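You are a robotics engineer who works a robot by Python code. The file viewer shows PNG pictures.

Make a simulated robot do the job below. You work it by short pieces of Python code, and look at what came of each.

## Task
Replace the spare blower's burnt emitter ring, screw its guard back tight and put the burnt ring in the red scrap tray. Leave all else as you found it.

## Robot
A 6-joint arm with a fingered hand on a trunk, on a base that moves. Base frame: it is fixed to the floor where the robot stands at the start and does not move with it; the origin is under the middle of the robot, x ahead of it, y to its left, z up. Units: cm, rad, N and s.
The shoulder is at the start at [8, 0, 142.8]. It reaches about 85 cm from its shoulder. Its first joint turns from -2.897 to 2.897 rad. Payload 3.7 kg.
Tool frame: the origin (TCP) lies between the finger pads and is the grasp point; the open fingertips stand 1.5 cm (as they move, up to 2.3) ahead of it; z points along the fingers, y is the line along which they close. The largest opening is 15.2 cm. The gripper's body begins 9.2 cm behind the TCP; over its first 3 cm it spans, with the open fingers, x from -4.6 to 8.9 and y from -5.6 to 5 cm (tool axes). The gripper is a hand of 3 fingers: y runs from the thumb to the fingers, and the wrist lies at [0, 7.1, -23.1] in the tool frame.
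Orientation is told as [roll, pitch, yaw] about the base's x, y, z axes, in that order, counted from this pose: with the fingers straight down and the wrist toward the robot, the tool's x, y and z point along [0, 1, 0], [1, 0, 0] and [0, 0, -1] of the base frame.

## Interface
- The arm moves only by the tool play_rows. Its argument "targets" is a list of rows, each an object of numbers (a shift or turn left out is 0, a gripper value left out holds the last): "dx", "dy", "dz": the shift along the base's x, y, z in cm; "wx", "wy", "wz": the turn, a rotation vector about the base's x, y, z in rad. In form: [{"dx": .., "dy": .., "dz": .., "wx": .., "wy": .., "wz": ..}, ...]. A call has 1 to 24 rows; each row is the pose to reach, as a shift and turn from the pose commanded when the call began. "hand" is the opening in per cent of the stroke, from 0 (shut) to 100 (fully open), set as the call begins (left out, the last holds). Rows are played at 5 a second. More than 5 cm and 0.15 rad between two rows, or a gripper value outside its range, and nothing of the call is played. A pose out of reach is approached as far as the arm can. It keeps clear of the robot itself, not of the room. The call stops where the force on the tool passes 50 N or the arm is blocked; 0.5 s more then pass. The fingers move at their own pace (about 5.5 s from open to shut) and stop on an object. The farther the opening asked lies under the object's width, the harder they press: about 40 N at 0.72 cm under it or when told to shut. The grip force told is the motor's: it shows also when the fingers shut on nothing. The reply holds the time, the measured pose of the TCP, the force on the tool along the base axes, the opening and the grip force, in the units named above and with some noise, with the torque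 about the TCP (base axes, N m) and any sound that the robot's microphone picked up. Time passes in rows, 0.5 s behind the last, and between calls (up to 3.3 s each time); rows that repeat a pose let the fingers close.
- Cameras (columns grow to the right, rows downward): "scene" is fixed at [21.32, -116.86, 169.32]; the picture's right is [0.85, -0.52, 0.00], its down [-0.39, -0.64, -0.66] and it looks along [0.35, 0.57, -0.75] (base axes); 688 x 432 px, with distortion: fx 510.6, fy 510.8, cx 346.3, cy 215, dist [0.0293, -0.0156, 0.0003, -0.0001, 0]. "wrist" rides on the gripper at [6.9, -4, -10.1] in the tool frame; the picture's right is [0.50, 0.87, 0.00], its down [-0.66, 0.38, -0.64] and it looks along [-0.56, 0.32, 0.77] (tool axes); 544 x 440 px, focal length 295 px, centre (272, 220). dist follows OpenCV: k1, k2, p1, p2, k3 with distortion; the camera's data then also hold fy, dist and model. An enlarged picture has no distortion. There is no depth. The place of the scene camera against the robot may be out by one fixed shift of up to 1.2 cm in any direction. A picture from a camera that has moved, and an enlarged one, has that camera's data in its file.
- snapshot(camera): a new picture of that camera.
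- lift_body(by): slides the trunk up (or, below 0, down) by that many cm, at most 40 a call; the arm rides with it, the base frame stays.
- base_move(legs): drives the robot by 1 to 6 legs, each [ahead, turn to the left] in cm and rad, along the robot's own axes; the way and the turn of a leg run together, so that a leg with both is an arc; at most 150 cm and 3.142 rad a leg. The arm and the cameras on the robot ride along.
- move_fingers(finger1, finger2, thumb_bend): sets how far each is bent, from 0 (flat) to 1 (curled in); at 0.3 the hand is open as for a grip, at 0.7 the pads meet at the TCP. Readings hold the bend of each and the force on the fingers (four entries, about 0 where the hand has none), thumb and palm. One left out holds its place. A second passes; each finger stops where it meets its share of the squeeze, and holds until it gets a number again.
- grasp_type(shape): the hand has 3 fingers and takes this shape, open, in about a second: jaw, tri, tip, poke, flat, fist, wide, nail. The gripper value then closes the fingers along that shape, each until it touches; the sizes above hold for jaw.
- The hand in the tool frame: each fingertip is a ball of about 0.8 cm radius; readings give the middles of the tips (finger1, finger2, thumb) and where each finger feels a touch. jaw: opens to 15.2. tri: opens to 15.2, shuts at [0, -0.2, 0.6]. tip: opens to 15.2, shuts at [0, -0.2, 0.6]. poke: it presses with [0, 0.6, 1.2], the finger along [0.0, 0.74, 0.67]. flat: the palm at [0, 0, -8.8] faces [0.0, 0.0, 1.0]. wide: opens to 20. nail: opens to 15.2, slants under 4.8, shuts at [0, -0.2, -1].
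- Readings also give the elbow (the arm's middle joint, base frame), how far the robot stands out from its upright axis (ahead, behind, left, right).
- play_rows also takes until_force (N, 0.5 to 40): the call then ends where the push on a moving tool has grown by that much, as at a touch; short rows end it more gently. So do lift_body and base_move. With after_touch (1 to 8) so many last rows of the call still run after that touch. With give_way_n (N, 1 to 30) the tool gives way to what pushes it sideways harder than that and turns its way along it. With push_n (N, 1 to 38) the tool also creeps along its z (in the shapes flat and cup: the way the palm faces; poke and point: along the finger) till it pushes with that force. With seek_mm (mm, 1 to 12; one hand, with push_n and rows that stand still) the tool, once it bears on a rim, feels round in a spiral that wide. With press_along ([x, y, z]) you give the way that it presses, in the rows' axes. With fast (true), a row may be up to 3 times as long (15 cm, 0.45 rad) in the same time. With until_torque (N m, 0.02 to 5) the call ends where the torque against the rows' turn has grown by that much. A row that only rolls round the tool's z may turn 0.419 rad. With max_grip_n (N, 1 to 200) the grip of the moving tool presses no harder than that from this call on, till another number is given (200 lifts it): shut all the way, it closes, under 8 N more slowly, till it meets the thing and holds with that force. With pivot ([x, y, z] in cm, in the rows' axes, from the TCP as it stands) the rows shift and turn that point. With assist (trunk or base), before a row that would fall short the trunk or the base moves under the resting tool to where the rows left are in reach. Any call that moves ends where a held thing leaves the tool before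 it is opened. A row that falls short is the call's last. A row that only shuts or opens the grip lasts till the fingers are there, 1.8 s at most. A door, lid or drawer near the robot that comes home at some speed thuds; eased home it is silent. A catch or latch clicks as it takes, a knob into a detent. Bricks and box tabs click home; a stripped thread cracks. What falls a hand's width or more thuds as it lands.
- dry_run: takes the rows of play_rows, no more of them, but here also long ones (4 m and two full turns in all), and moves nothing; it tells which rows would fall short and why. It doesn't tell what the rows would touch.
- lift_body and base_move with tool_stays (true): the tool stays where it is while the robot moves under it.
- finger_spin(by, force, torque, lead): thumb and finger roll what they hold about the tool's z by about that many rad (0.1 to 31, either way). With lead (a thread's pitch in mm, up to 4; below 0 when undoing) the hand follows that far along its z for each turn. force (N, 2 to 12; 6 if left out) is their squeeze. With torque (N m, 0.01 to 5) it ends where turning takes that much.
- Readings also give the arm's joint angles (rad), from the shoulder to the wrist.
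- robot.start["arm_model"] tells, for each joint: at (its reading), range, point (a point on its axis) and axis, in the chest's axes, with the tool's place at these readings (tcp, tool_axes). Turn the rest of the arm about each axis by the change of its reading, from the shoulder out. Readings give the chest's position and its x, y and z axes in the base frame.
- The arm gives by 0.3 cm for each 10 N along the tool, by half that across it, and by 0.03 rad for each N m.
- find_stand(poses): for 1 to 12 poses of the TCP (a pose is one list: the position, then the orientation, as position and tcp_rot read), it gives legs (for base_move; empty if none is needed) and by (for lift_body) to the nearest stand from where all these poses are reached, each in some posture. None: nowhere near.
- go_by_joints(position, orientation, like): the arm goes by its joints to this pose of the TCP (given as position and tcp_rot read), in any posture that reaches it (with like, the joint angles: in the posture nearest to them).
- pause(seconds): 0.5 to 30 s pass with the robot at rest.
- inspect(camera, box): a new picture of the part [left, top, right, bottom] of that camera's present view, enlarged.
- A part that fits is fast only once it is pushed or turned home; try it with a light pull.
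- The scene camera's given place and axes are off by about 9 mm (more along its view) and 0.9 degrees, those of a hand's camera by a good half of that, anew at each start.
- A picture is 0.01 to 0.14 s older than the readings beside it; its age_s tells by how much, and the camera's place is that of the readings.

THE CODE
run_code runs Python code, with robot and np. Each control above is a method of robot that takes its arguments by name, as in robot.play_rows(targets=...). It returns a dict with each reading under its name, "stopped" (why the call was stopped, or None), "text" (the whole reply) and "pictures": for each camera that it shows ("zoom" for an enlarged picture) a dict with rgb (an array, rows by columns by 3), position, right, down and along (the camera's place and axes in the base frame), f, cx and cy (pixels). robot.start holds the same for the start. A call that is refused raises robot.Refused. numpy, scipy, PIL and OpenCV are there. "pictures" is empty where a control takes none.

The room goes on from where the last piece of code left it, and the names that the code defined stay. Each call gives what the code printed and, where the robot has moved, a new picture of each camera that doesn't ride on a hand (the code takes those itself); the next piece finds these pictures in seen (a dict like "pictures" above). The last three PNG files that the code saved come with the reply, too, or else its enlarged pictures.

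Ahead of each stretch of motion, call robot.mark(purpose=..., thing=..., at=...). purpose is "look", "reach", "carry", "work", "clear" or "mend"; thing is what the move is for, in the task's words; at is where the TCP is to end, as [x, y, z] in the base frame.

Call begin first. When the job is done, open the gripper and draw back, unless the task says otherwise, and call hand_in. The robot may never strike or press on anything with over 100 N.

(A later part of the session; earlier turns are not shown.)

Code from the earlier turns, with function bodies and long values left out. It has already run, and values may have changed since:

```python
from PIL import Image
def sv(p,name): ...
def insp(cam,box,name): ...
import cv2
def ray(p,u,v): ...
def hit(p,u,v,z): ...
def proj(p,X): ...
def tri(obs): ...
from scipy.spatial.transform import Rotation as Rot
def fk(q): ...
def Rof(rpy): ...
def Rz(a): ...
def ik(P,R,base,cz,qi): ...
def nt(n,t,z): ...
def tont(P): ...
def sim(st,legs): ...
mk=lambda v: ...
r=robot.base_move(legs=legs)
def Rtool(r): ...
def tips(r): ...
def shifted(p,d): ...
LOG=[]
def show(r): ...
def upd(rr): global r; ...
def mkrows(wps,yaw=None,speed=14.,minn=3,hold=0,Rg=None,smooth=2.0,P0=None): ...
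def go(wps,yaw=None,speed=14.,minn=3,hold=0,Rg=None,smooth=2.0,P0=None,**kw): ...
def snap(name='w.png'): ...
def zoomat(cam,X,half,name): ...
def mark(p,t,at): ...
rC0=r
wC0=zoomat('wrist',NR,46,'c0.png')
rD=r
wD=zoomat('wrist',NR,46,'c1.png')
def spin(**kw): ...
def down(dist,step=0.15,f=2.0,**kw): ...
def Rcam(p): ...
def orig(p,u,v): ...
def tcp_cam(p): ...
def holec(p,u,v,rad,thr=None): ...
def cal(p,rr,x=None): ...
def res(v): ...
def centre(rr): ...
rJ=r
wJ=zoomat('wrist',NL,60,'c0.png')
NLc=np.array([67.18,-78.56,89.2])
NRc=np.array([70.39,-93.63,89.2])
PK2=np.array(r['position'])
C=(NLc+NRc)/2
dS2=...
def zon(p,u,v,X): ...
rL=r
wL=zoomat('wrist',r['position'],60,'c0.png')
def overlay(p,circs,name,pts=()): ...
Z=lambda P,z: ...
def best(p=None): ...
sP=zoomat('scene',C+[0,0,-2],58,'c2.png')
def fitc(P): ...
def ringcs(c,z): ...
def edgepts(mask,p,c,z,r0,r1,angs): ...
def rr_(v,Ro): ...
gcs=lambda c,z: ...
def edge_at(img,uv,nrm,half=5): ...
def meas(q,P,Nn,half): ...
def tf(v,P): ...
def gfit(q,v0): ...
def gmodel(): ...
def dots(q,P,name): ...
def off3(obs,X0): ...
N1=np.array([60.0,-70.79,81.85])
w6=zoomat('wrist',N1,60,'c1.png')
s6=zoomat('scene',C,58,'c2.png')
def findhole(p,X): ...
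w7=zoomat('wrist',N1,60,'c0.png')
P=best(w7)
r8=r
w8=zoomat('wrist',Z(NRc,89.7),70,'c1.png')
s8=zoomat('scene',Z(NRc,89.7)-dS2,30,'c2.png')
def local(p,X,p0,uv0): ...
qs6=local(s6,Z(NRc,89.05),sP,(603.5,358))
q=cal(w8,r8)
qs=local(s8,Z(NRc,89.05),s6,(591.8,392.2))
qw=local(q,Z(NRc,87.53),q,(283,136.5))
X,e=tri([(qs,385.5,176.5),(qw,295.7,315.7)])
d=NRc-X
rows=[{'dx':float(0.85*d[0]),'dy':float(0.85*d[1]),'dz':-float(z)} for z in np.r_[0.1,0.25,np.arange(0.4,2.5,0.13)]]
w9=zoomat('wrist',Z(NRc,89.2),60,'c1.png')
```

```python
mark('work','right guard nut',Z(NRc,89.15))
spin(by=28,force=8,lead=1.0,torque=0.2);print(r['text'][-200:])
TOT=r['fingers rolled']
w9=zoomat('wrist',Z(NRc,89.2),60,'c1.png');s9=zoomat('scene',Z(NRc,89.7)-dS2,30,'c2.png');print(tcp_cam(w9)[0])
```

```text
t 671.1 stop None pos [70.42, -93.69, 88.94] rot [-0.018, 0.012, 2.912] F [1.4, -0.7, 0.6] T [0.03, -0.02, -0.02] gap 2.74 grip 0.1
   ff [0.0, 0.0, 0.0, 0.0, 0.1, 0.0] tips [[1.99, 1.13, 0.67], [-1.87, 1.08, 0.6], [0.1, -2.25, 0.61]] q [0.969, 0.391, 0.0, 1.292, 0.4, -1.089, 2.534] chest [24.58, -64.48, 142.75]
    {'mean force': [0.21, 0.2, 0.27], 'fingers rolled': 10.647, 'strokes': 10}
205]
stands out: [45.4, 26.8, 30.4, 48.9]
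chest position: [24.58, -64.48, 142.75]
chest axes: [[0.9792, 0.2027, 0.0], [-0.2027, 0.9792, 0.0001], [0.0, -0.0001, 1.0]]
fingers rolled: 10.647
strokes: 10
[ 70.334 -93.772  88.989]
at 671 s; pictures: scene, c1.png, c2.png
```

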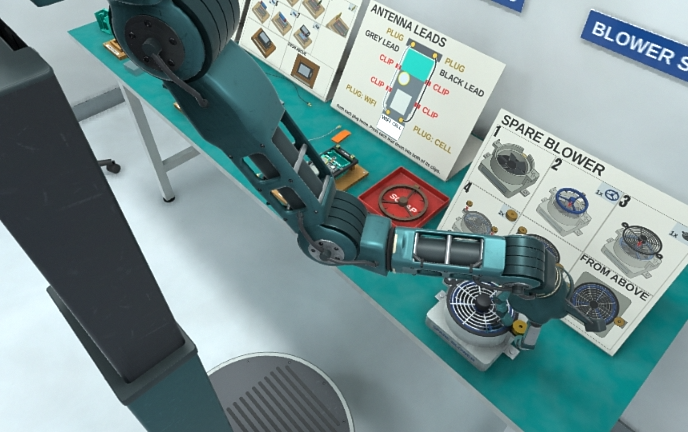

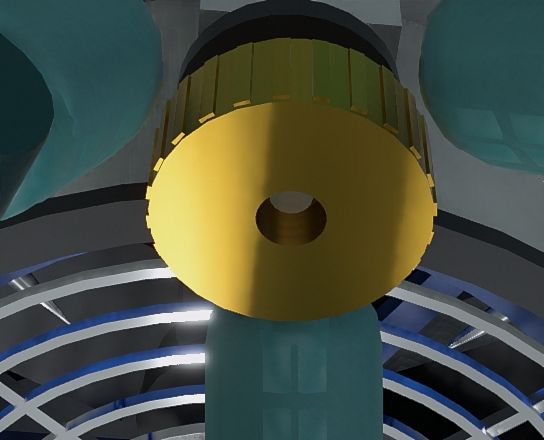

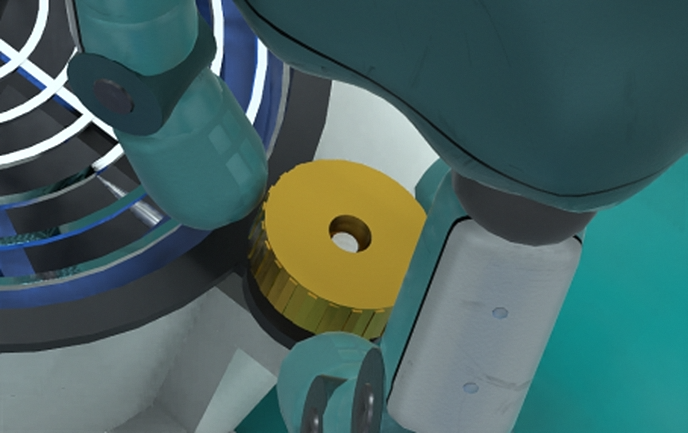

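```python
def backstroke(Xc,z,yaw):
    P=best();Rc=Rtool(r);rv=Rot.from_matrix(Rof([0,0,yaw])@Rc.T).as_rotvec();d=Z(Xc,z)-P
    n=max(3,int(np.ceil(np.linalg.norm(rv)/0.14)))
    rows=[{}]+[dict(zip(('dx','dy','dz','wx','wy','wz'),map(float,np.r_[d,rv]*(k+1)/n))) for k in range(n)]
    upd(robot.play_rows(targets=rows,hand=23));show(r)
backstroke(NRc,89.5,-2.13)
spin(by=20,force=8,lead=0.8,torque=0.2)
TOT+=r['fingers rolled'];print(TOT)
w9=zoomat('wrist',Z(NRc,89.2),60,'c1.png');s9=zoomat('scene',Z(NRc,89.7)-dS2,30,'c2.png');print(tcp_cam(w9)[0])
```

```text
t 673.7 stop None pos [70.51, -93.44, 89.58] rot [0.004, -0.001, -2.13] F [0.2, 0.5, 0.2] T [-0.01, 0.02, -0.03] gap 3.35 grip 0.2
   ff [0.0, 0.0, 0.0, 0.0, 0.0, 0.1] tips [[2.36, 1.31, 0.59], [-2.2, 1.26, 0.78], [0.0, -2.51, 0.57]] q [1.023, 0.686, 0.0, 0.792, 0.675, -1.663, 1.309] chest [24.61, -64.51, 142.75]
t 733.9 stop None pos [70.42, -93.7, 88.98] rot [-0.022, -0.001, 2.919] F [0.1, -0.8, -0.6] T [-0.02, 0.02, -0.02] gap 2.97 grip 0.1
   ff [0.0, 0.0, 0.0, 0.0, 0.1, 0.1] tips [[2.06, 1.22, 0.64], [-1.97, 1.21, 0.65], [0.03, -2.34, 0.54]] q [0.967, 0.398, 0.0, 1.285, 0.396, -1.1, 2.534] chest [24.57, -64.47, 142.75]
    {'mean force': [0.24, 0.13, 0.14], 'fingers rolled': 10.647, 'strokes': 10}
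21.294
[ 70.327 -93.794  89.151]
at 734 s; pictures: scene, c1.png, c2.png
```

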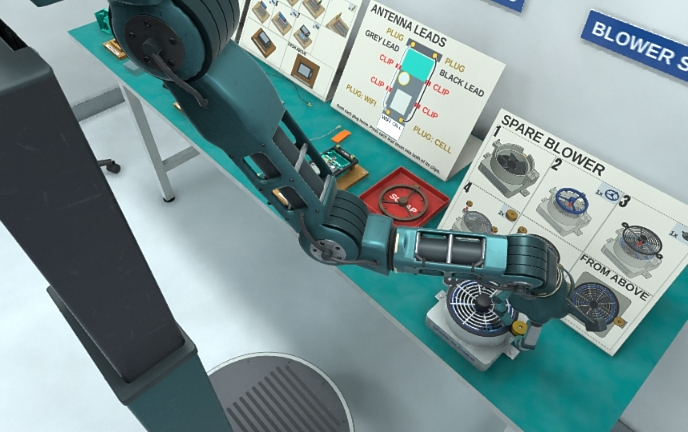

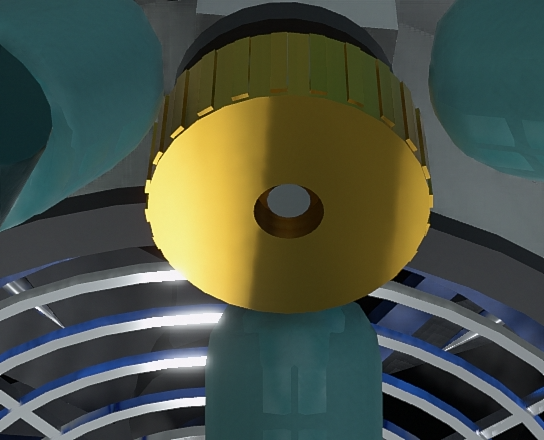

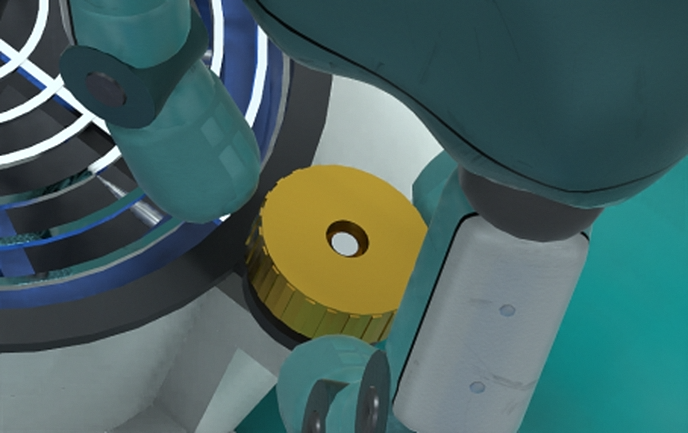

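```python
backstroke(NRc+[0,-0.05,0],89.4,-2.13)
spin(by=10,force=12,lead=0.8,torque=0.25);print(r['text'][:300])
TOT+=r['fingers rolled'];print(TOT)
w9=zoomat('wrist',Z(NRc,89.2),46,'c1.png');s9=zoomat('scene',Z(NRc,89.7)-dS2,30,'c2.png');print(tcp_cam(w9)[0])
```

```text
t 736.5 stop None pos [70.52, -93.5, 89.31] rot [0.006, 0.008, -2.133] F [0.8, -0.5, -0.8] T [0.0, 0.0, -0.04] gap 3.45 grip 0.1
   ff [0.0, 0.1, 0.0, 0.0, 0.0, 0.0] tips [[2.21, 1.28, 0.51], [-2.21, 1.35, 0.48], [0.04, -2.57, 0.58]] q [1.026, 0.689, 0.0, 0.775, 0.681, -1.651, 1.3] chest [24.61, -64.5, 142.75]
t 810.8 stop the twist at the wrist rose to the torque asked for pos [70.11, -93.44, 88.82] rot [-0.024, 0.018, -2.995] F [-1.1, -0.5, -0.6] T [0.02, -0.04, -0.02] gap 3.21 grip 0.1
   ff [0.0, 0.3, 0.0, 0.0, 0.1, 0.0] tips [[1.82, 1.04, 0.55], [-1.52, 0.89, 0.4], [0.05, -2.38, 0.43]] q [1.019, 0.447, 0.0, 1.187, 0.618, -1.253, 2.103] chest [24.57, -64.48, 142.75]
    {'mean force': [-0.87, 0.82, 0.29], 'touch': [None, [-0.88, 0.47, 0.31], None], 'fingers rolled': 7.54, 'strokes': 12}
t: 810.8
position: [70.11, -93.44, 88.82]
tcp_rot: [-0.024, 0.018, -2.995]
force: [-1.1, -0.5, -0.6]
mean force: [-0.87, 0.82, 0.29]
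wrist_torque: [0.02, -0.04, -0.02]
finger_gap: 3.21
finger_force: 0.1
shape: tip
bend: [0.64, 0.66, 0.61]
finger forces: [0.0, 0.3, 0.0, 0.0, 0.1, 0.0]
fingertips: [[1
28.834
[ 70.009 -93.648  88.921]
at 811 s; pictures: scene, c1.png, c2.png
```

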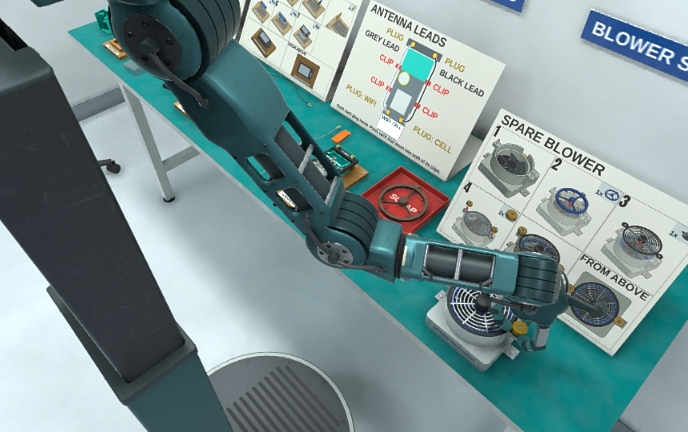

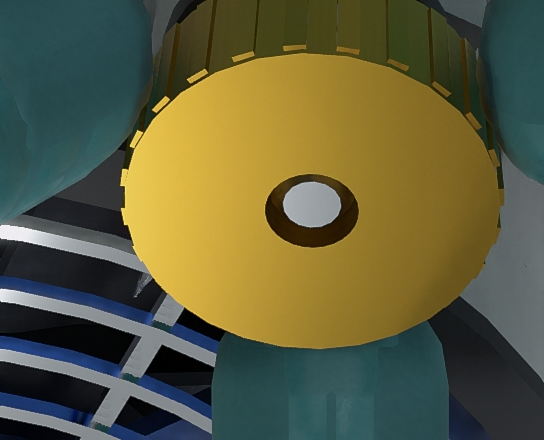

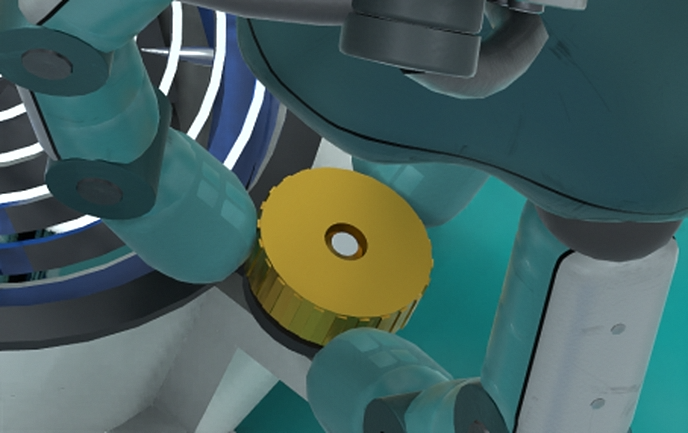

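```python
def depth(p,rr,hint):
    q=cal(p,rr);im=np.array(p['rgb']).astype(float);u,v=hint;sc=p['f']/12.3
    K=4;x0,y0=int(u-sc*0.6),int(v-sc*0.5);cr=cv2.resize(im[y0:int(v+sc*0.5),x0:int(u+sc*0.6)],None,fx=K,fy=K,interpolation=cv2.INTER_CUBIC)
    B=cr[...,2];R_=cr[...,0];out=np.median(np.r_[cr[:8].reshape(-1,3),cr[-8:].reshape(-1,3)],axis=0)
    grey=(B/np.maximum(R_,1)>0.8)&(B>40);bs=np.median(B[grey]);st=((B>0.5*bs)&(B/np.maximum(R_,1)>0.55)).astype(np.uint8)
    wall=np.percentile(R_,8);ho=((R_<0.78*out[0])|(st>0)).astype(np.uint8)
    res=[]
    for m in (st,ho):
        c=max(cv2.findContours(m,cv2.RETR_EXTERNAL,cv2.CHAIN_APPROX_NONE)[0],key=cv2.contourArea);e=cv2.fitEllipse(cv2.convexHull(c))
        res.append((x0+(e[0][0]+.5)/K-.5,y0+(e[0][1]+.5)/K-.5,e[1][0]/K,e[1][1]/K))
    X=hit(q,*res[1][:2],89.2);return round(89.2-zon(q,*res[0][:2],X)[2],3),np.array(res).round(1).tolist()
rR9=r;wR9=w9
print('R before',depth(wC0,rC0,(290,227)));print('R one turn up',depth(wD,rD,(312,228)));print('R now',depth(w9,r,(312,210)));print('L before',depth(wJ,rJ,(292,213)))
```

```text
R before (np.float64(0.092), [[289.2, 219.5, 45.0, 56.5], [289.3, 227.4, 71.8, 91.1]])
R one turn up (np.float64(0.182), [[311.7, 212.8, 42.2, 57.0], [312.0, 228.6, 71.5, 91.2]])
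R now (np.float64(0.069), [[311.5, 204.1, 46.2, 58.6], [311.6, 210.4, 73.8, 94.1]])
L before (np.float64(0.093), [[292.1, 207.5, 34.3, 42.7], [292.2, 213.5, 54.5, 68.8]])
at 811 s; pictures: none, as the robot has not moved
```

```python
print([l for l in r['text'].split('\n') if 'sound' in l or 'crack' in l])
q=cal(wL,rL);el=findhole(q,Z(PK2,81.89));N2=hit(q,*el[0],81.89);N2[2]=81.85;print(N2)
mark('clear','right guard nut',Z(NRc,93))
P=best();d=Z(NRc,P[2]+0.3)-P
upd(robot.play_rows(targets=[{},{'dx':float(d[0]/2),'dy':float(d[1]/2),'dz':0.1},{'dx':float(d[0]),'dy':float(d[1]),'dz':0.3}],hand=27));show(r)
mark('reach','left guard nut',N2)
P=np.array(r['position'])
go([Z(P,93),Z(N2,93),Z(N2,84.2)],yaw=-2.3,speed=12,smooth=2.5)
r10=r
w10=zoomat('wrist',N2,60,'c1.png');s10=zoomat('scene',C,58,'c2.png')
q=shifted(cal(w10,r10),best(w10)-r['position']);el=findhole(q,N2);N2b=hit(q,*el[0],81.89);print(el,N2b,best(w10))
```

```text
[]
[ 66.806 -68.375  81.85 ]
t 811.9 stop None pos [70.54, -93.65, 89.04] rot [-0.024, 0.016, -2.995] F [0.4, -0.9, -0.7] T [0.02, 0.0, 0.02] gap 4.09 grip 0.0
   ff [0.1, 0.0, 0.1, 0.1, 0.0, 0.0] tips [[2.54, 1.38, 0.62], [-2.43, 1.41, 0.64], [-0.02, -2.89, 0.6]] q [1.014, 0.459, 0.0, 1.18, 0.616, -1.255, 2.112] chest [24.59, -64.49, 142.75]
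t 815.5 stop None pos [66.71, -68.21, 84.16] rot [0.004, 0.004, -2.298] F [0.5, -0.5, 0.0] T [-0.01, -0.01, 0.02] gap 4.09 grip 0.0
   ff [0.1, 0.1, 0.0, 0.0, 0.1, 0.0] tips [[2.54, 1.38, 0.62], [-2.43, 1.41, 0.64], [-0.02, -2.89, 0.6]] q [0.55, 0.044, 0.0, 1.597, 0.656, -1.382, 1.909] chest [24.61, -64.49, 142.76]
((298.53765869140625, 198.81068420410156), (52.554412841796875, 61.2530632019043), 86.97319793701172) [ 66.932 -68.5    81.89 ] [ 66.69  -68.252  84.125]
at 815 s; pictures: scene, c1.png, c2.png
```

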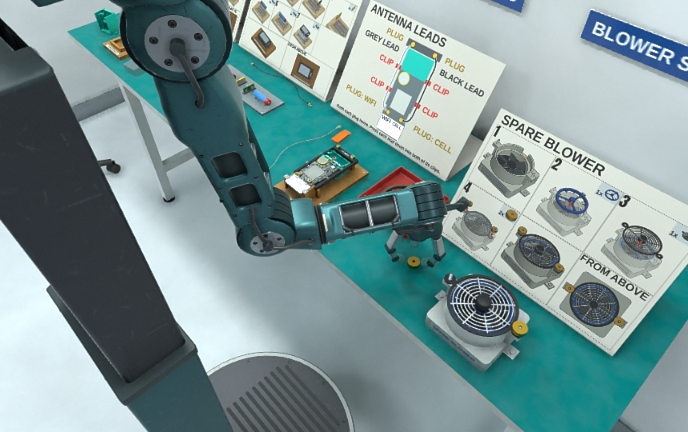

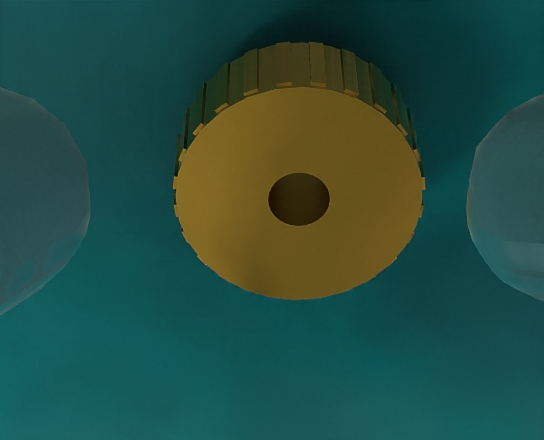

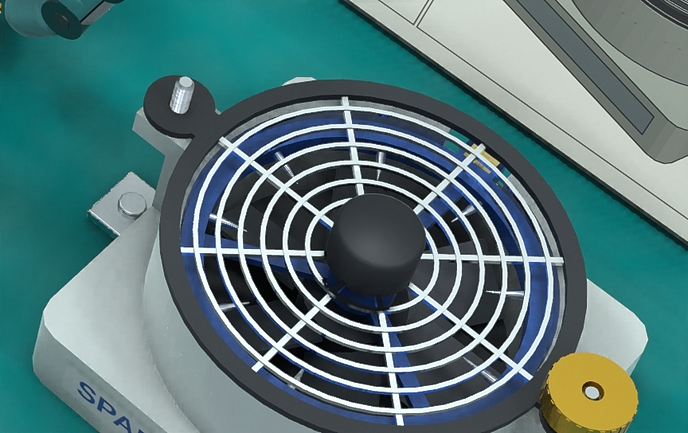

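```python
go([Z(N2b,83.3),Z(N2b,81.85)],yaw=-2.3,minn=6,until_force=3,P0=best(w10),hand=23,smooth=0.4)
upd(robot.play_rows(targets=[{}],hand=0,max_grip_n=8));show(r);print(centre(r),r.get('mean force'),r.get('touch'))
r11=r;w11=zoomat('wrist',N2,60,'c0.png')
assert 1.9<r['finger_gap']<2.7
mark('carry','left guard nut',Z(NLc,89.6))
P=best(w11)
go([Z(P,93.2),Z(NLc,93.2),Z(NLc,91.4)],yaw=-2.1,speed=9,smooth=2.5,P0=P)
r12=r
w12=zoomat('wrist',Z(NLc,89.7),70,'c1.png');s12=zoomat('scene',Z(NLc,89.7)-dS2,30,'c2.png');print(tcp_cam(w12)[0])
```

```text
t 817.0 stop None pos [67.01, -68.43, 81.67] rot [-0.007, 0.005, -2.3] F [-0.1, -0.1, -0.3] T [-0.02, 0.02, -0.02] gap 3.48 grip 0.1
   ff [0.1, 0.1, 0.1, 0.1, 0.0, 0.0] tips [[2.2, 1.33, 0.64], [-2.23, 1.24, 0.55], [-0.02, -2.59, 0.6]] q [0.56, 0.068, 0.0, 1.482, 0.672, -1.323, 1.852] chest [24.56, -64.46, 142.75]
t 818.5 stop None pos [67.04, -68.45, 81.69] rot [-0.007, 0.005, -2.3] F [0.4, 0.4, 0.3] T [-0.03, 0.03, 0.03] gap 2.09 grip 6.7
   ff [4.4, 5.7, 0.0, 0.1, 5.9, 0.1] tips [[1.54, 0.89, 0.5], [-1.73, 1.01, 0.6], [0.02, -1.79, 0.66]] q [0.56, 0.068, 0.0, 1.484, 0.672, -1.323, 1.852] chest [24.58, -64.47, 142.75]
(array([ 66.902, -68.413,  81.691]), array([-0.127,  0.065]), np.float64(1.8605498437820185)) [0.2, 0.08, 0.18] [[1.0, 0.54, 0.65], [-1.18, 0.63, 0.63], [-0.07, -1.19, 0.6]]
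t 821.5 stop None pos [67.24, -78.66, 91.36] rot [0.006, -0.009, -2.099] F [-0.1, -0.2, -0.4] T [-0.05, -0.02, -0.01] gap 1.99 grip 8.1
   ff [6.2, 7.6, 0.0, 0.2, 7.3, 0.0] tips [[1.49, 0.86, 0.56], [-1.73, 1.01, 0.6], [0.02, -1.79, 0.66]] q [0.808, 0.253, 0.0, 1.602, 0.717, -1.833, 1.693] chest [24.6, -64.47, 142.75]
[ 67.205 -78.793  91.546]
at 822 s; pictures: scene, c0.png, c1.png, c2.png
```

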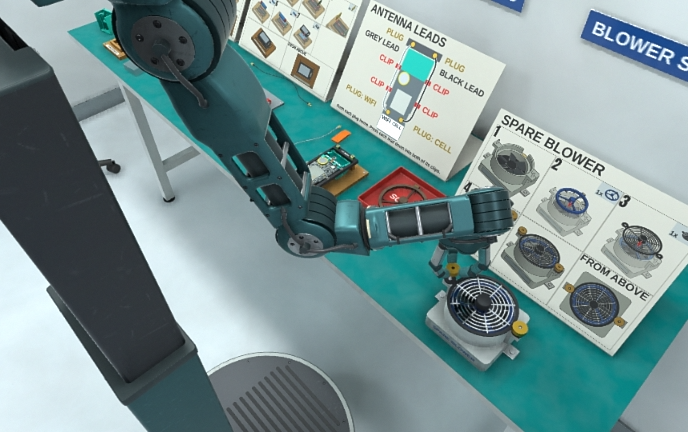

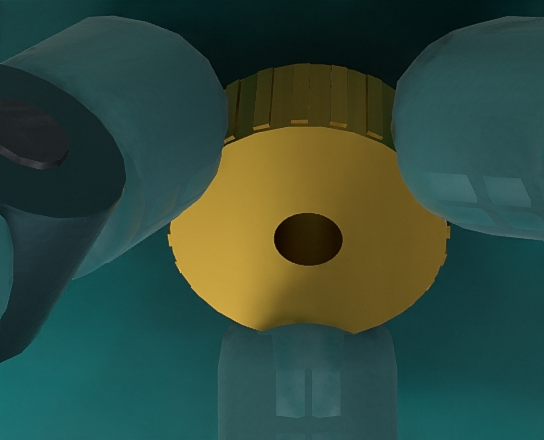

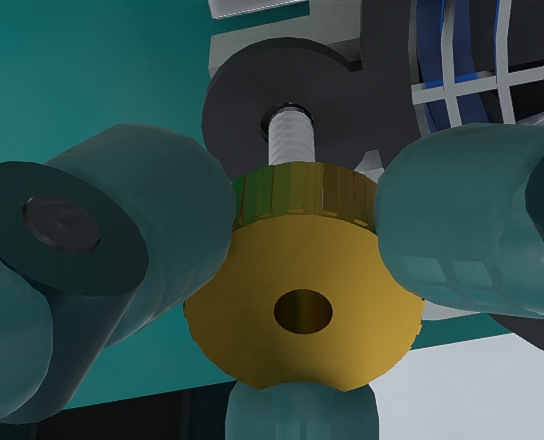

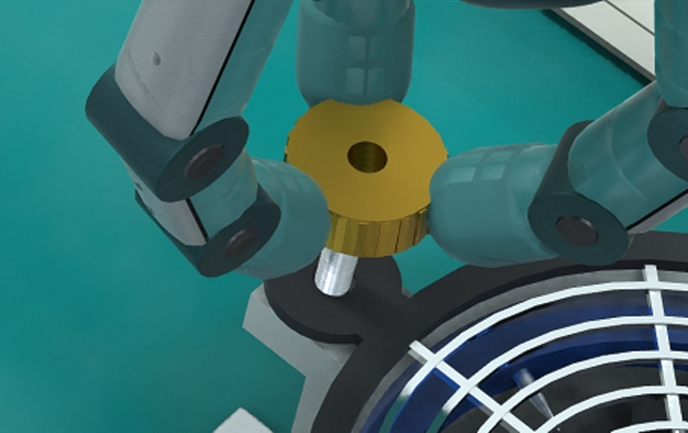

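```python
q=cal(w12,r12)
qs=local(s12,Z(NLc,89.08),s6,(185.3,81.4));qw=local(q,Z(NLc,87.53),q,(291.5,126.3))
X,e=tri([(qs,367,157),(qw,303.5,311.5)]);d=NLc-X;print(X,e,d)
assert np.linalg.norm(d[:2])<0.45
rows=[{'dx':float(0.85*d[0]),'dy':float(0.85*d[1]),'dz':-float(z),'wx':-0.008,'wy':0.012} for z in np.r_[0.1,0.25,np.arange(0.4,2.5,0.13)]]
upd(robot.play_rows(targets=rows,until_force=3));show(r)
r13=r
w13=zoomat('wrist',Z(NLc,89.2),60,'c1.png');s13=zoomat('scene',Z(NLc,89.7)-dS2,30,'c2.png');print(tcp_cam(w13)[0])
```

```text
[ 67.1   -78.651  91.458] [0.01, 0.01] [ 0.08   0.091 -2.258]
t 825.6 stop stopped in row 18: the force on the tool changed by as much as was asked; the commanded pose now lies on the row's line, as far along as the tool got pos [67.4, -78.48, 89.5] rot [-0.003, -0.015, -2.097] F [0.6, -0.3, 0.8] T [0.02, -0.01, 0.0] gap 2.04 grip 8.0
   ff [6.7, 8.4, 0.1, 0.0, 8.4, 0.0] tips [[1.67, 0.93, 0.64], [-1.73, 1.01, 0.6], [0.02, -1.79, 0.66]] q [0.799, 0.253, 0.0, 1.532, 0.698, -1.78, 1.656] chest [24.57, -64.47, 142.75]
[ 67.318 -78.584  89.733]
at 826 s; pictures: scene, c1.png, c2.png
```

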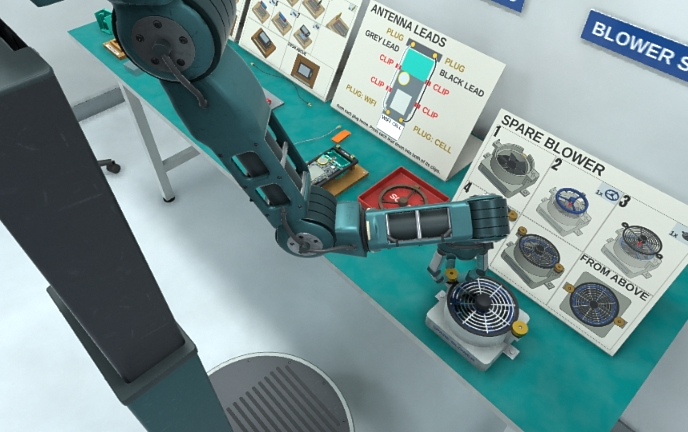

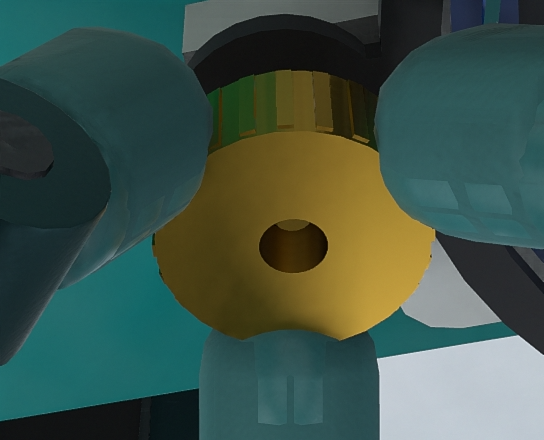

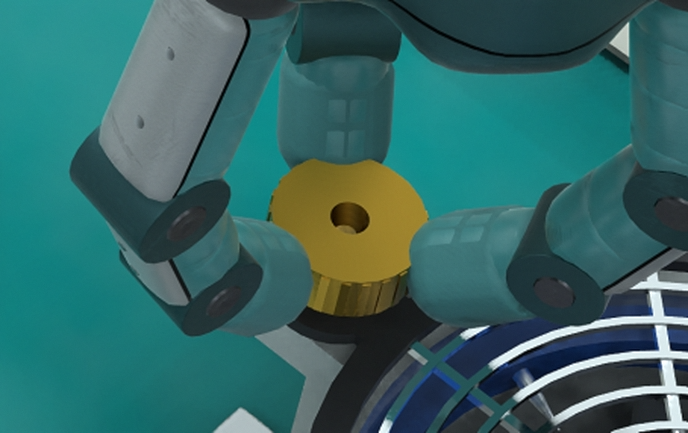

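```python
mark('work','left guard nut',Z(NLc,89.15))
spin(by=28,force=8,lead=1.0,torque=0.2)
TOT=r['fingers rolled']
w9=zoomat('wrist',Z(NLc,89.2),60,'c1.png');s9=zoomat('scene',Z(NLc,89.7)-dS2,30,'c2.png');print(tcp_cam(w9)[0])
```

```text
t 885.6 stop None pos [67.29, -78.6, 89.06] rot [-0.004, -0.017, -2.976] F [0.7, 0.2, 0.2] T [-0.02, 0.0, 0.01] gap 2.76 grip 0.1
   ff [0.0, 0.1, 0.0, 0.0, 0.0, 0.0] tips [[2.02, 1.15, 0.6], [-1.92, 1.11, 0.6], [-0.02, -2.32, 0.55]] q [0.744, 0.096, 0.0, 1.728, 0.44, -1.3, 2.435] chest [24.57, -64.47, 142.75]
    {'mean force': [-0.22, 0.46, -0.15], 'fingers rolled': 8.901, 'strokes': 11}
[ 67.218 -78.643  89.166]
at 886 s; pictures: scene, c1.png, c2.png
```

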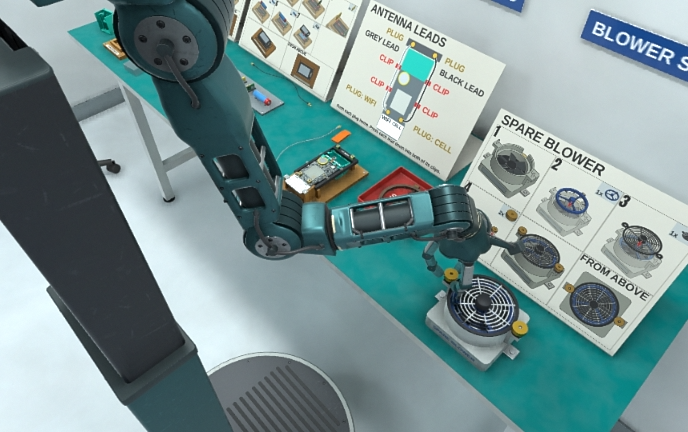

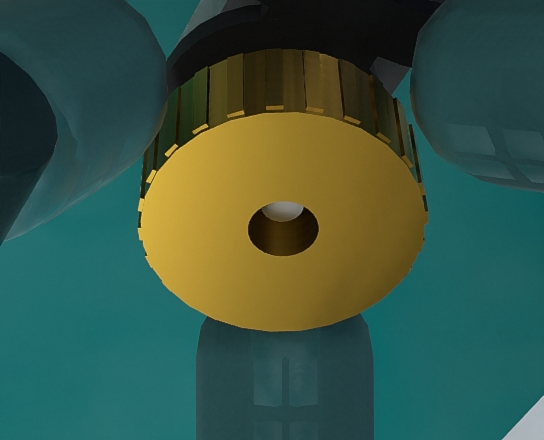

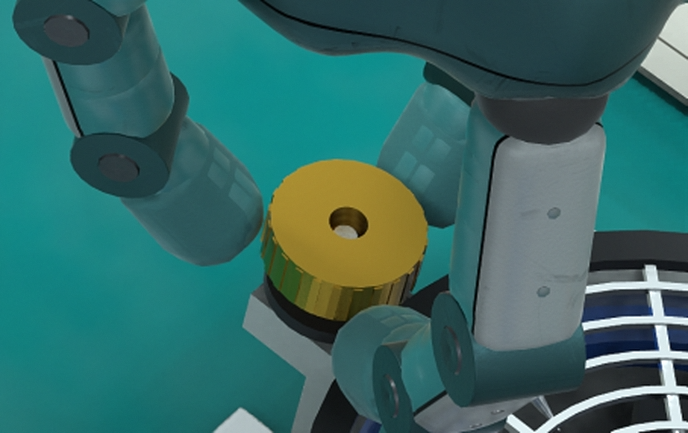

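```python
backstroke(NLc+[0,-0.05,0],89.6,-2.1)
spin(by=20,force=8,lead=0.8,torque=0.2)
TOT+=r['fingers rolled'];print(TOT)
w9=zoomat('wrist',Z(NLc,89.2),46,'c1.png');s9=zoomat('scene',Z(NLc,89.7)-dS2,30,'c2.png');print(tcp_cam(w9)[0])
```

```text
t 887.9 stop None pos [67.18, -78.57, 89.54] rot [0.006, -0.003, -2.1] F [-1.0, -0.4, 0.2] T [-0.03, -0.01, 0.01] gap 3.42 grip 0.0
   ff [0.0, 0.0, 0.1, 0.1, 0.1, 0.0] tips [[2.23, 1.3, 0.64], [-2.16, 1.35, 0.6], [-0.06, -2.46, 0.61]] q [0.812, 0.244, 0.0, 1.543, 0.712, -1.78, 1.649] chest [24.61, -64.48, 142.75]
t 947.9 stop None pos [67.15, -78.55, 89.12] rot [-0.019, 0.004, -2.981] F [0.0, -0.6, -0.4] T [-0.01, 0.01, -0.01] gap 2.99 grip 0.1
   ff [0.1, 0.0, 0.0, 0.1, 0.0, 0.0] tips [[2.1, 1.21, 0.69], [-2.02, 1.21, 0.58], [-0.04, -2.43, 0.59]] q [0.759, 0.089, 0.0, 1.73, 0.469, -1.293, 2.426] chest [24.57, -64.47, 142.75]
    {'mean force': [-0.26, 0.02, -0.09], 'fingers rolled': 8.901, 'strokes': 11}
17.802
[ 67.149 -78.72   89.099]
at 948 s; pictures: scene, c1.png, c2.png
```

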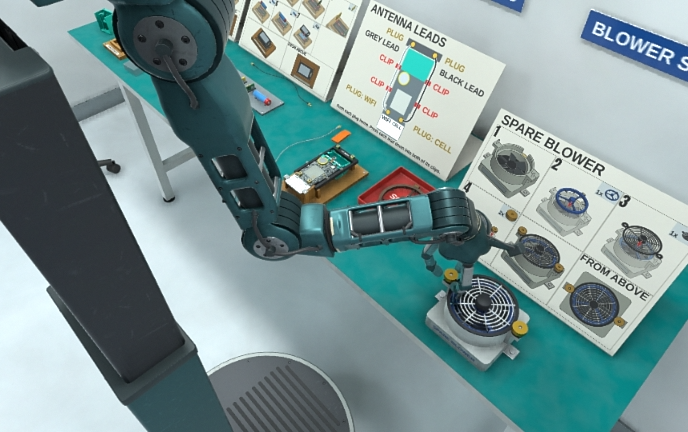

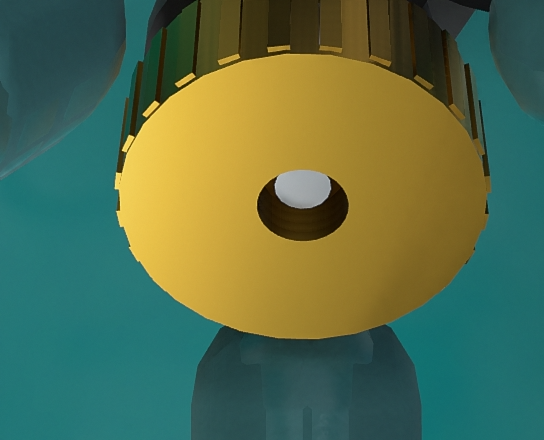

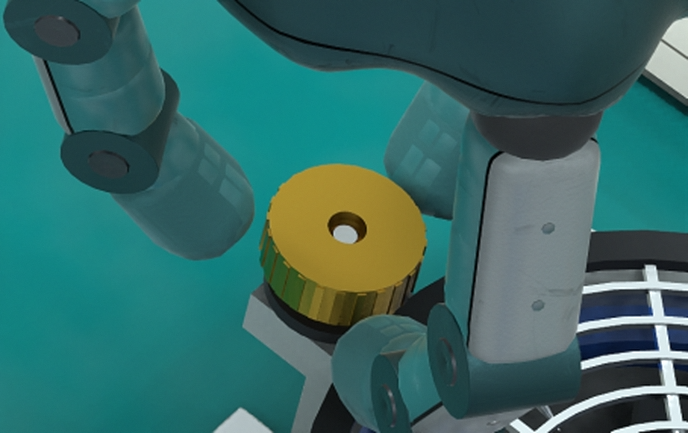

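```python
print(depth(w9,r,(303,205)))
backstroke(NLc+[0,0,0],89.55,-2.1)
spin(by=14,force=12,lead=0.8,torque=0.25)
TOT+=r['fingers rolled'];print(TOT)
w9=zoomat('wrist',Z(NLc,89.2),46,'c1.png');s9=zoomat('scene',Z(NLc,89.7)-dS2,30,'c2.png');print(tcp_cam(w9)[0])
```

```text
(np.float64(0.198), [[302.4, 187.6, 40.3, 57.9], [302.4, 205.0, 72.0, 91.9]])
t 950.2 stop None pos [67.22, -78.54, 89.63] rot [0.004, 0.0, -2.101] F [-0.2, -0.5, -0.5] T [-0.02, 0.0, 0.0] gap 3.35 grip 0.0
   ff [0.1, 0.1, 0.0, 0.0, 0.1, 0.1] tips [[2.32, 1.37, 0.71], [-2.23, 1.28, 0.49], [-0.02, -2.61, 0.6]] q [0.81, 0.244, 0.0, 1.541, 0.714, -1.782, 1.651] chest [24.59, -64.49, 142.75]
t 981.2 stop the grip shut on nothing pos [67.16, -78.57, 90.45] rot [-0.007, -0.002, -2.097] F [-0.2, 0.7, 1.7] T [-0.03, 0.04, 0.0] gap 0.45 grip 11.1
   ff [10.1, 9.8, 0.0, 0.1, 10.0, 0.0] tips [[1.3, 0.68, 0.72], [-1.09, 0.6, 0.78], [0.03, -1.11, 0.68]] q [0.812, 0.255, 0.0, 1.559, 0.719, -1.812, 1.672] chest [24.53, -64.46, 142.76]
    {'mean force': [-0.9, 0.15, 2.78], 'touch': [[1.21, 0.65, 1.63], [-1.07, 0.43, 1.69], [0.22, -1.34, 1.55]], 'fingers rolled': 4.014, 'strokes': 5}
21.816
[ 67.055 -78.681  90.403]
at 981 s; pictures: scene, c1.png, c2.png
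```

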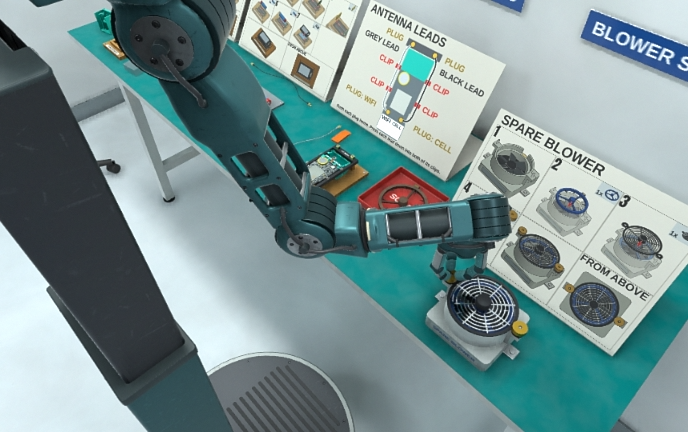

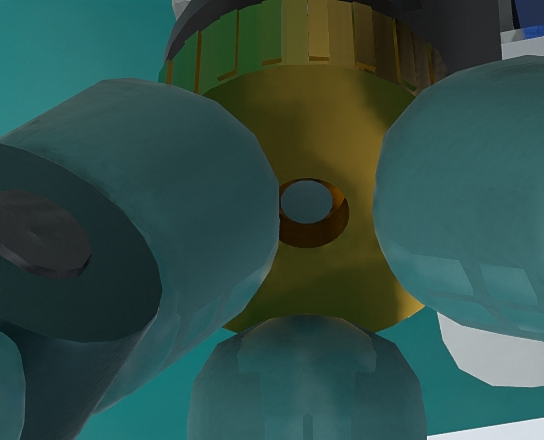

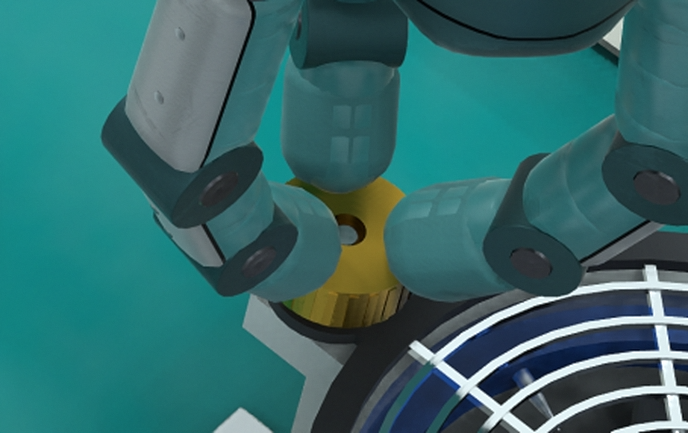

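```python
mark('mend','left guard nut',Z(NLc,89.25))
d=Z(NLc,89.25)-best()
rows=[{'dz':0.1}]*6+[dict(dx=float(d[0]*s),dy=float(d[1]*s),dz=float(d[2]*s)) for s in (0.25,0.55,0.85,1)]
upd(robot.play_rows(targets=rows,hand=23,until_force=6));show(r);print(best())
assert r['finger_gap']>3 and abs(best()[2]-89.2)<0.25
mark('work','left guard nut',Z(NLc,89.0))
spin(by=10,force=12,lead=0.8,torque=0.25)
TOT+=r['fingers rolled'];print(TOT)
w9=zoomat('wrist',Z(NLc,89.2),46,'c1.png');s9=zoomat('scene',Z(NLc,89.7)-dS2,30,'c2.png');print(tcp_cam(w9)[0])
```

```text
t 983.7 stop None pos [67.22, -78.49, 89.14] rot [-0.009, 0.0, -2.097] F [-0.1, -0.2, 0.7] T [0.01, 0.0, -0.01] gap 3.55 grip 0.1
   ff [0.0, 0.0, 0.0, 0.1, 0.0, 0.1] tips [[2.22, 1.28, 0.55], [-2.29, 1.25, 0.58], [-0.08, -2.62, 0.53]] q [0.81, 0.253, 0.0, 1.511, 0.714, -1.775, 1.642] chest [24.58, -64.48, 142.75]
[ 67.224 -78.525  89.153]
t 1047.8 stop the twist at the wrist rose to the torque asked for pos [67.31, -78.48, 88.95] rot [-0.027, 0.016, -2.558] F [0.8, -0.4, 0.0] T [-0.01, 0.0, -0.01] gap 2.87 grip 0.1
   ff [0.0, 0.1, 0.0, 0.0, 0.1, 0.0] tips [[1.87, 1.06, 0.58], [-1.97, 1.03, 0.5], [0.0, -2.15, 0.56]] q [0.813, 0.166, 0.0, 1.62, 0.665, -1.515, 2.014] chest [24.58, -64.47, 142.75]
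    {'mean force': [-0.26, -0.09, 0.2], 'fingers rolled': 7.662, 'strokes': 11}
29.477999999999998
[ 67.315 -78.683  88.888]
at 1048 s; pictures: scene, c1.png, c2.png
```

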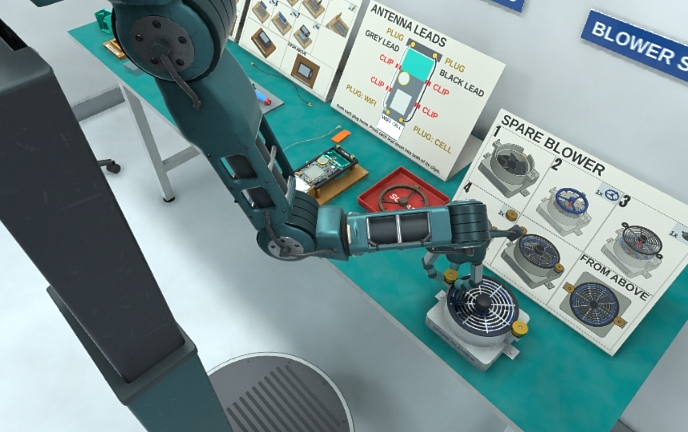

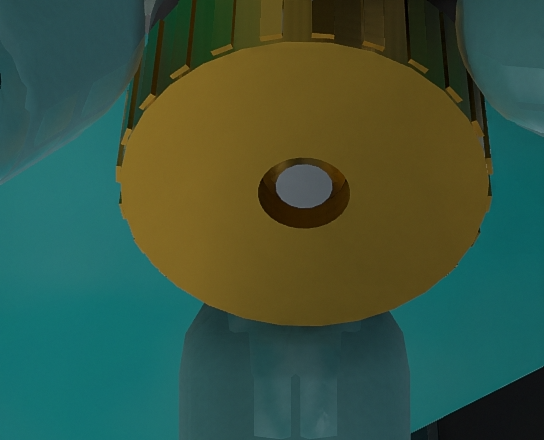

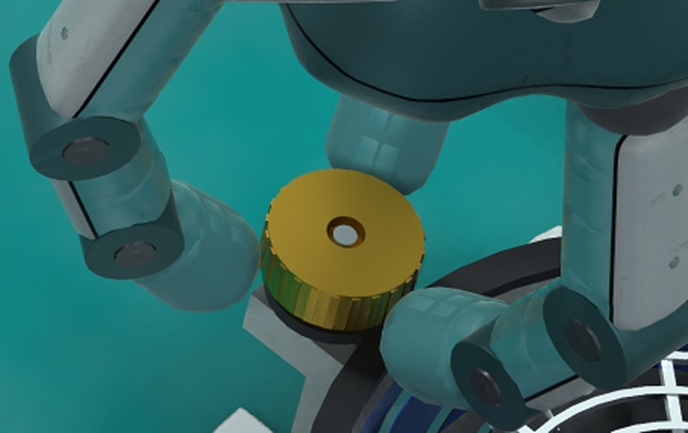

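```python
print('L now',depth(w9,r,(304,193)),'before 0.093')
print({k for l in LOG for k in l}-set(LOG[0]))
print([(l['t'],x) for l in LOG for x in l['text'].split('\n') if any(s in x.lower() for s in ('sound','crack','thud','click','heard'))])
```

```text
L now (np.float64(0.078), [[303.6, 185.7, 44.5, 57.1], [303.5, 192.7, 70.9, 92.2]]) before 0.093
{'mean force', "joints allow a turn about the tool's z of", 'stopped in row 9', 'stopped in row 2', 'stopped in row 18', 'fingers rolled', 'stopped in row 16', 'strokes', 'stopped in row 17', 'stopped in row 6', 'stopped in row 8', 'touch', 'stopped in row 14'}
[]
at 1048 s; pictures: none, as the robot has not moved
```

```python
E=nt(39,-86,99)
mark('clear','left guard nut',E)
P=np.array(r['position'])
rows=[{}]+mkrows([Z(P,96),E],yaw=-2.7,speed=6,smooth=3)
print(len(rows),robot.dry_run(targets=rows)['text'])
upd(robot.play_rows(targets=rows,hand=100));show(r)
a=insp('scene',[418,262,538,376],'e1.png');b_=insp('scene',[240,110,370,220],'e2.png');c=insp('scene',[345,155,465,245],'e3.png')
```

```text
17 every row is in reach
fingertips at the last pose, as now bent (base frame): [[55.4, -78.5, 98.4], [53.7, -75.0, 98.4], [57.6, -75.4, 98.4]]
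t 1053.1 stop None pos [55.56, -76.44, 98.92] rot [-0.001, -0.005, -2.698] F [0.1, 0.0, 1.4] T [0.01, -0.04, -0.02] gap 15.16 grip 0.1
   ff [0.0, 0.0, 0.1, 0.0, 0.0, 0.0] tips [[7.31, 4.21, 0.62], [-7.29, 4.23, 0.57], [0.09, -8.41, 0.64]] q [0.974, -0.075, 0.0, 2.318, 0.679, -1.88, 2.264] chest [24.58, -64.47, 142.75]
at 1053 s; pictures: scene, e1.png, e2.png, e3.png
```

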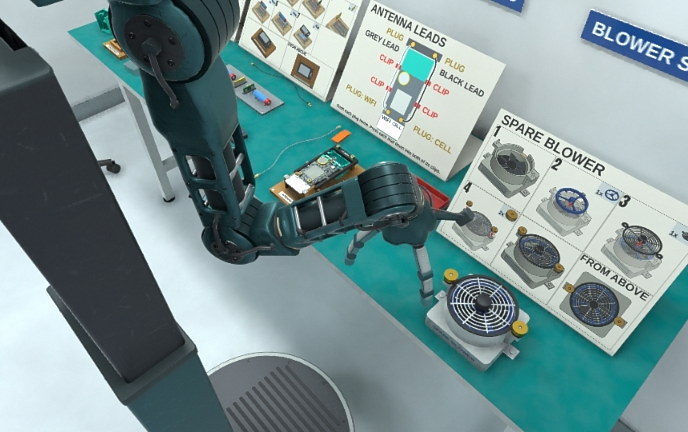

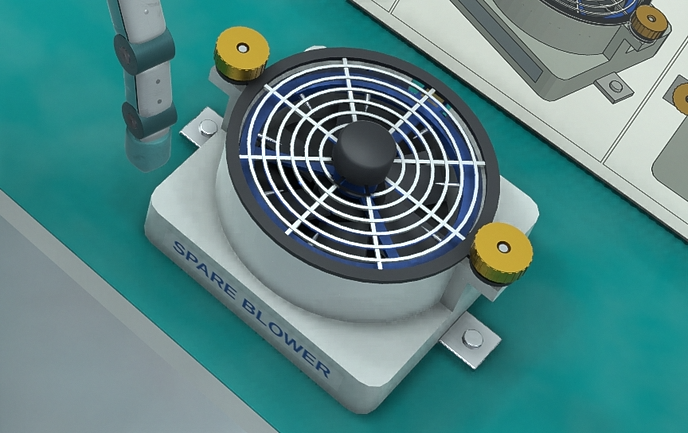

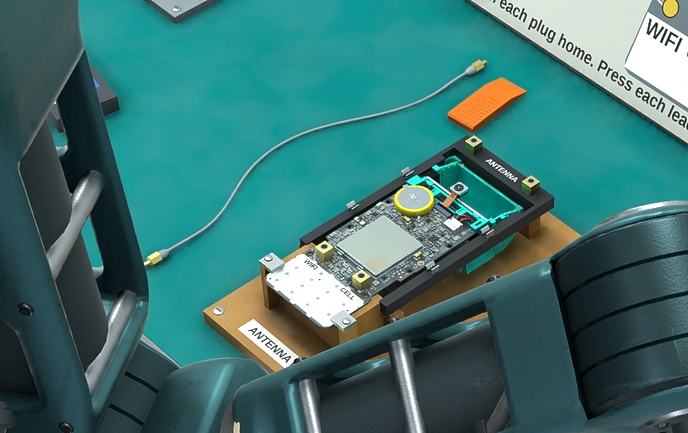

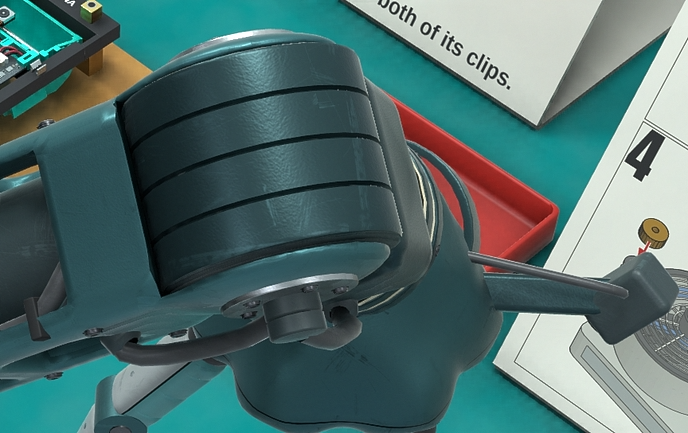

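Request:
hand_in()

```text
Handed in.
```

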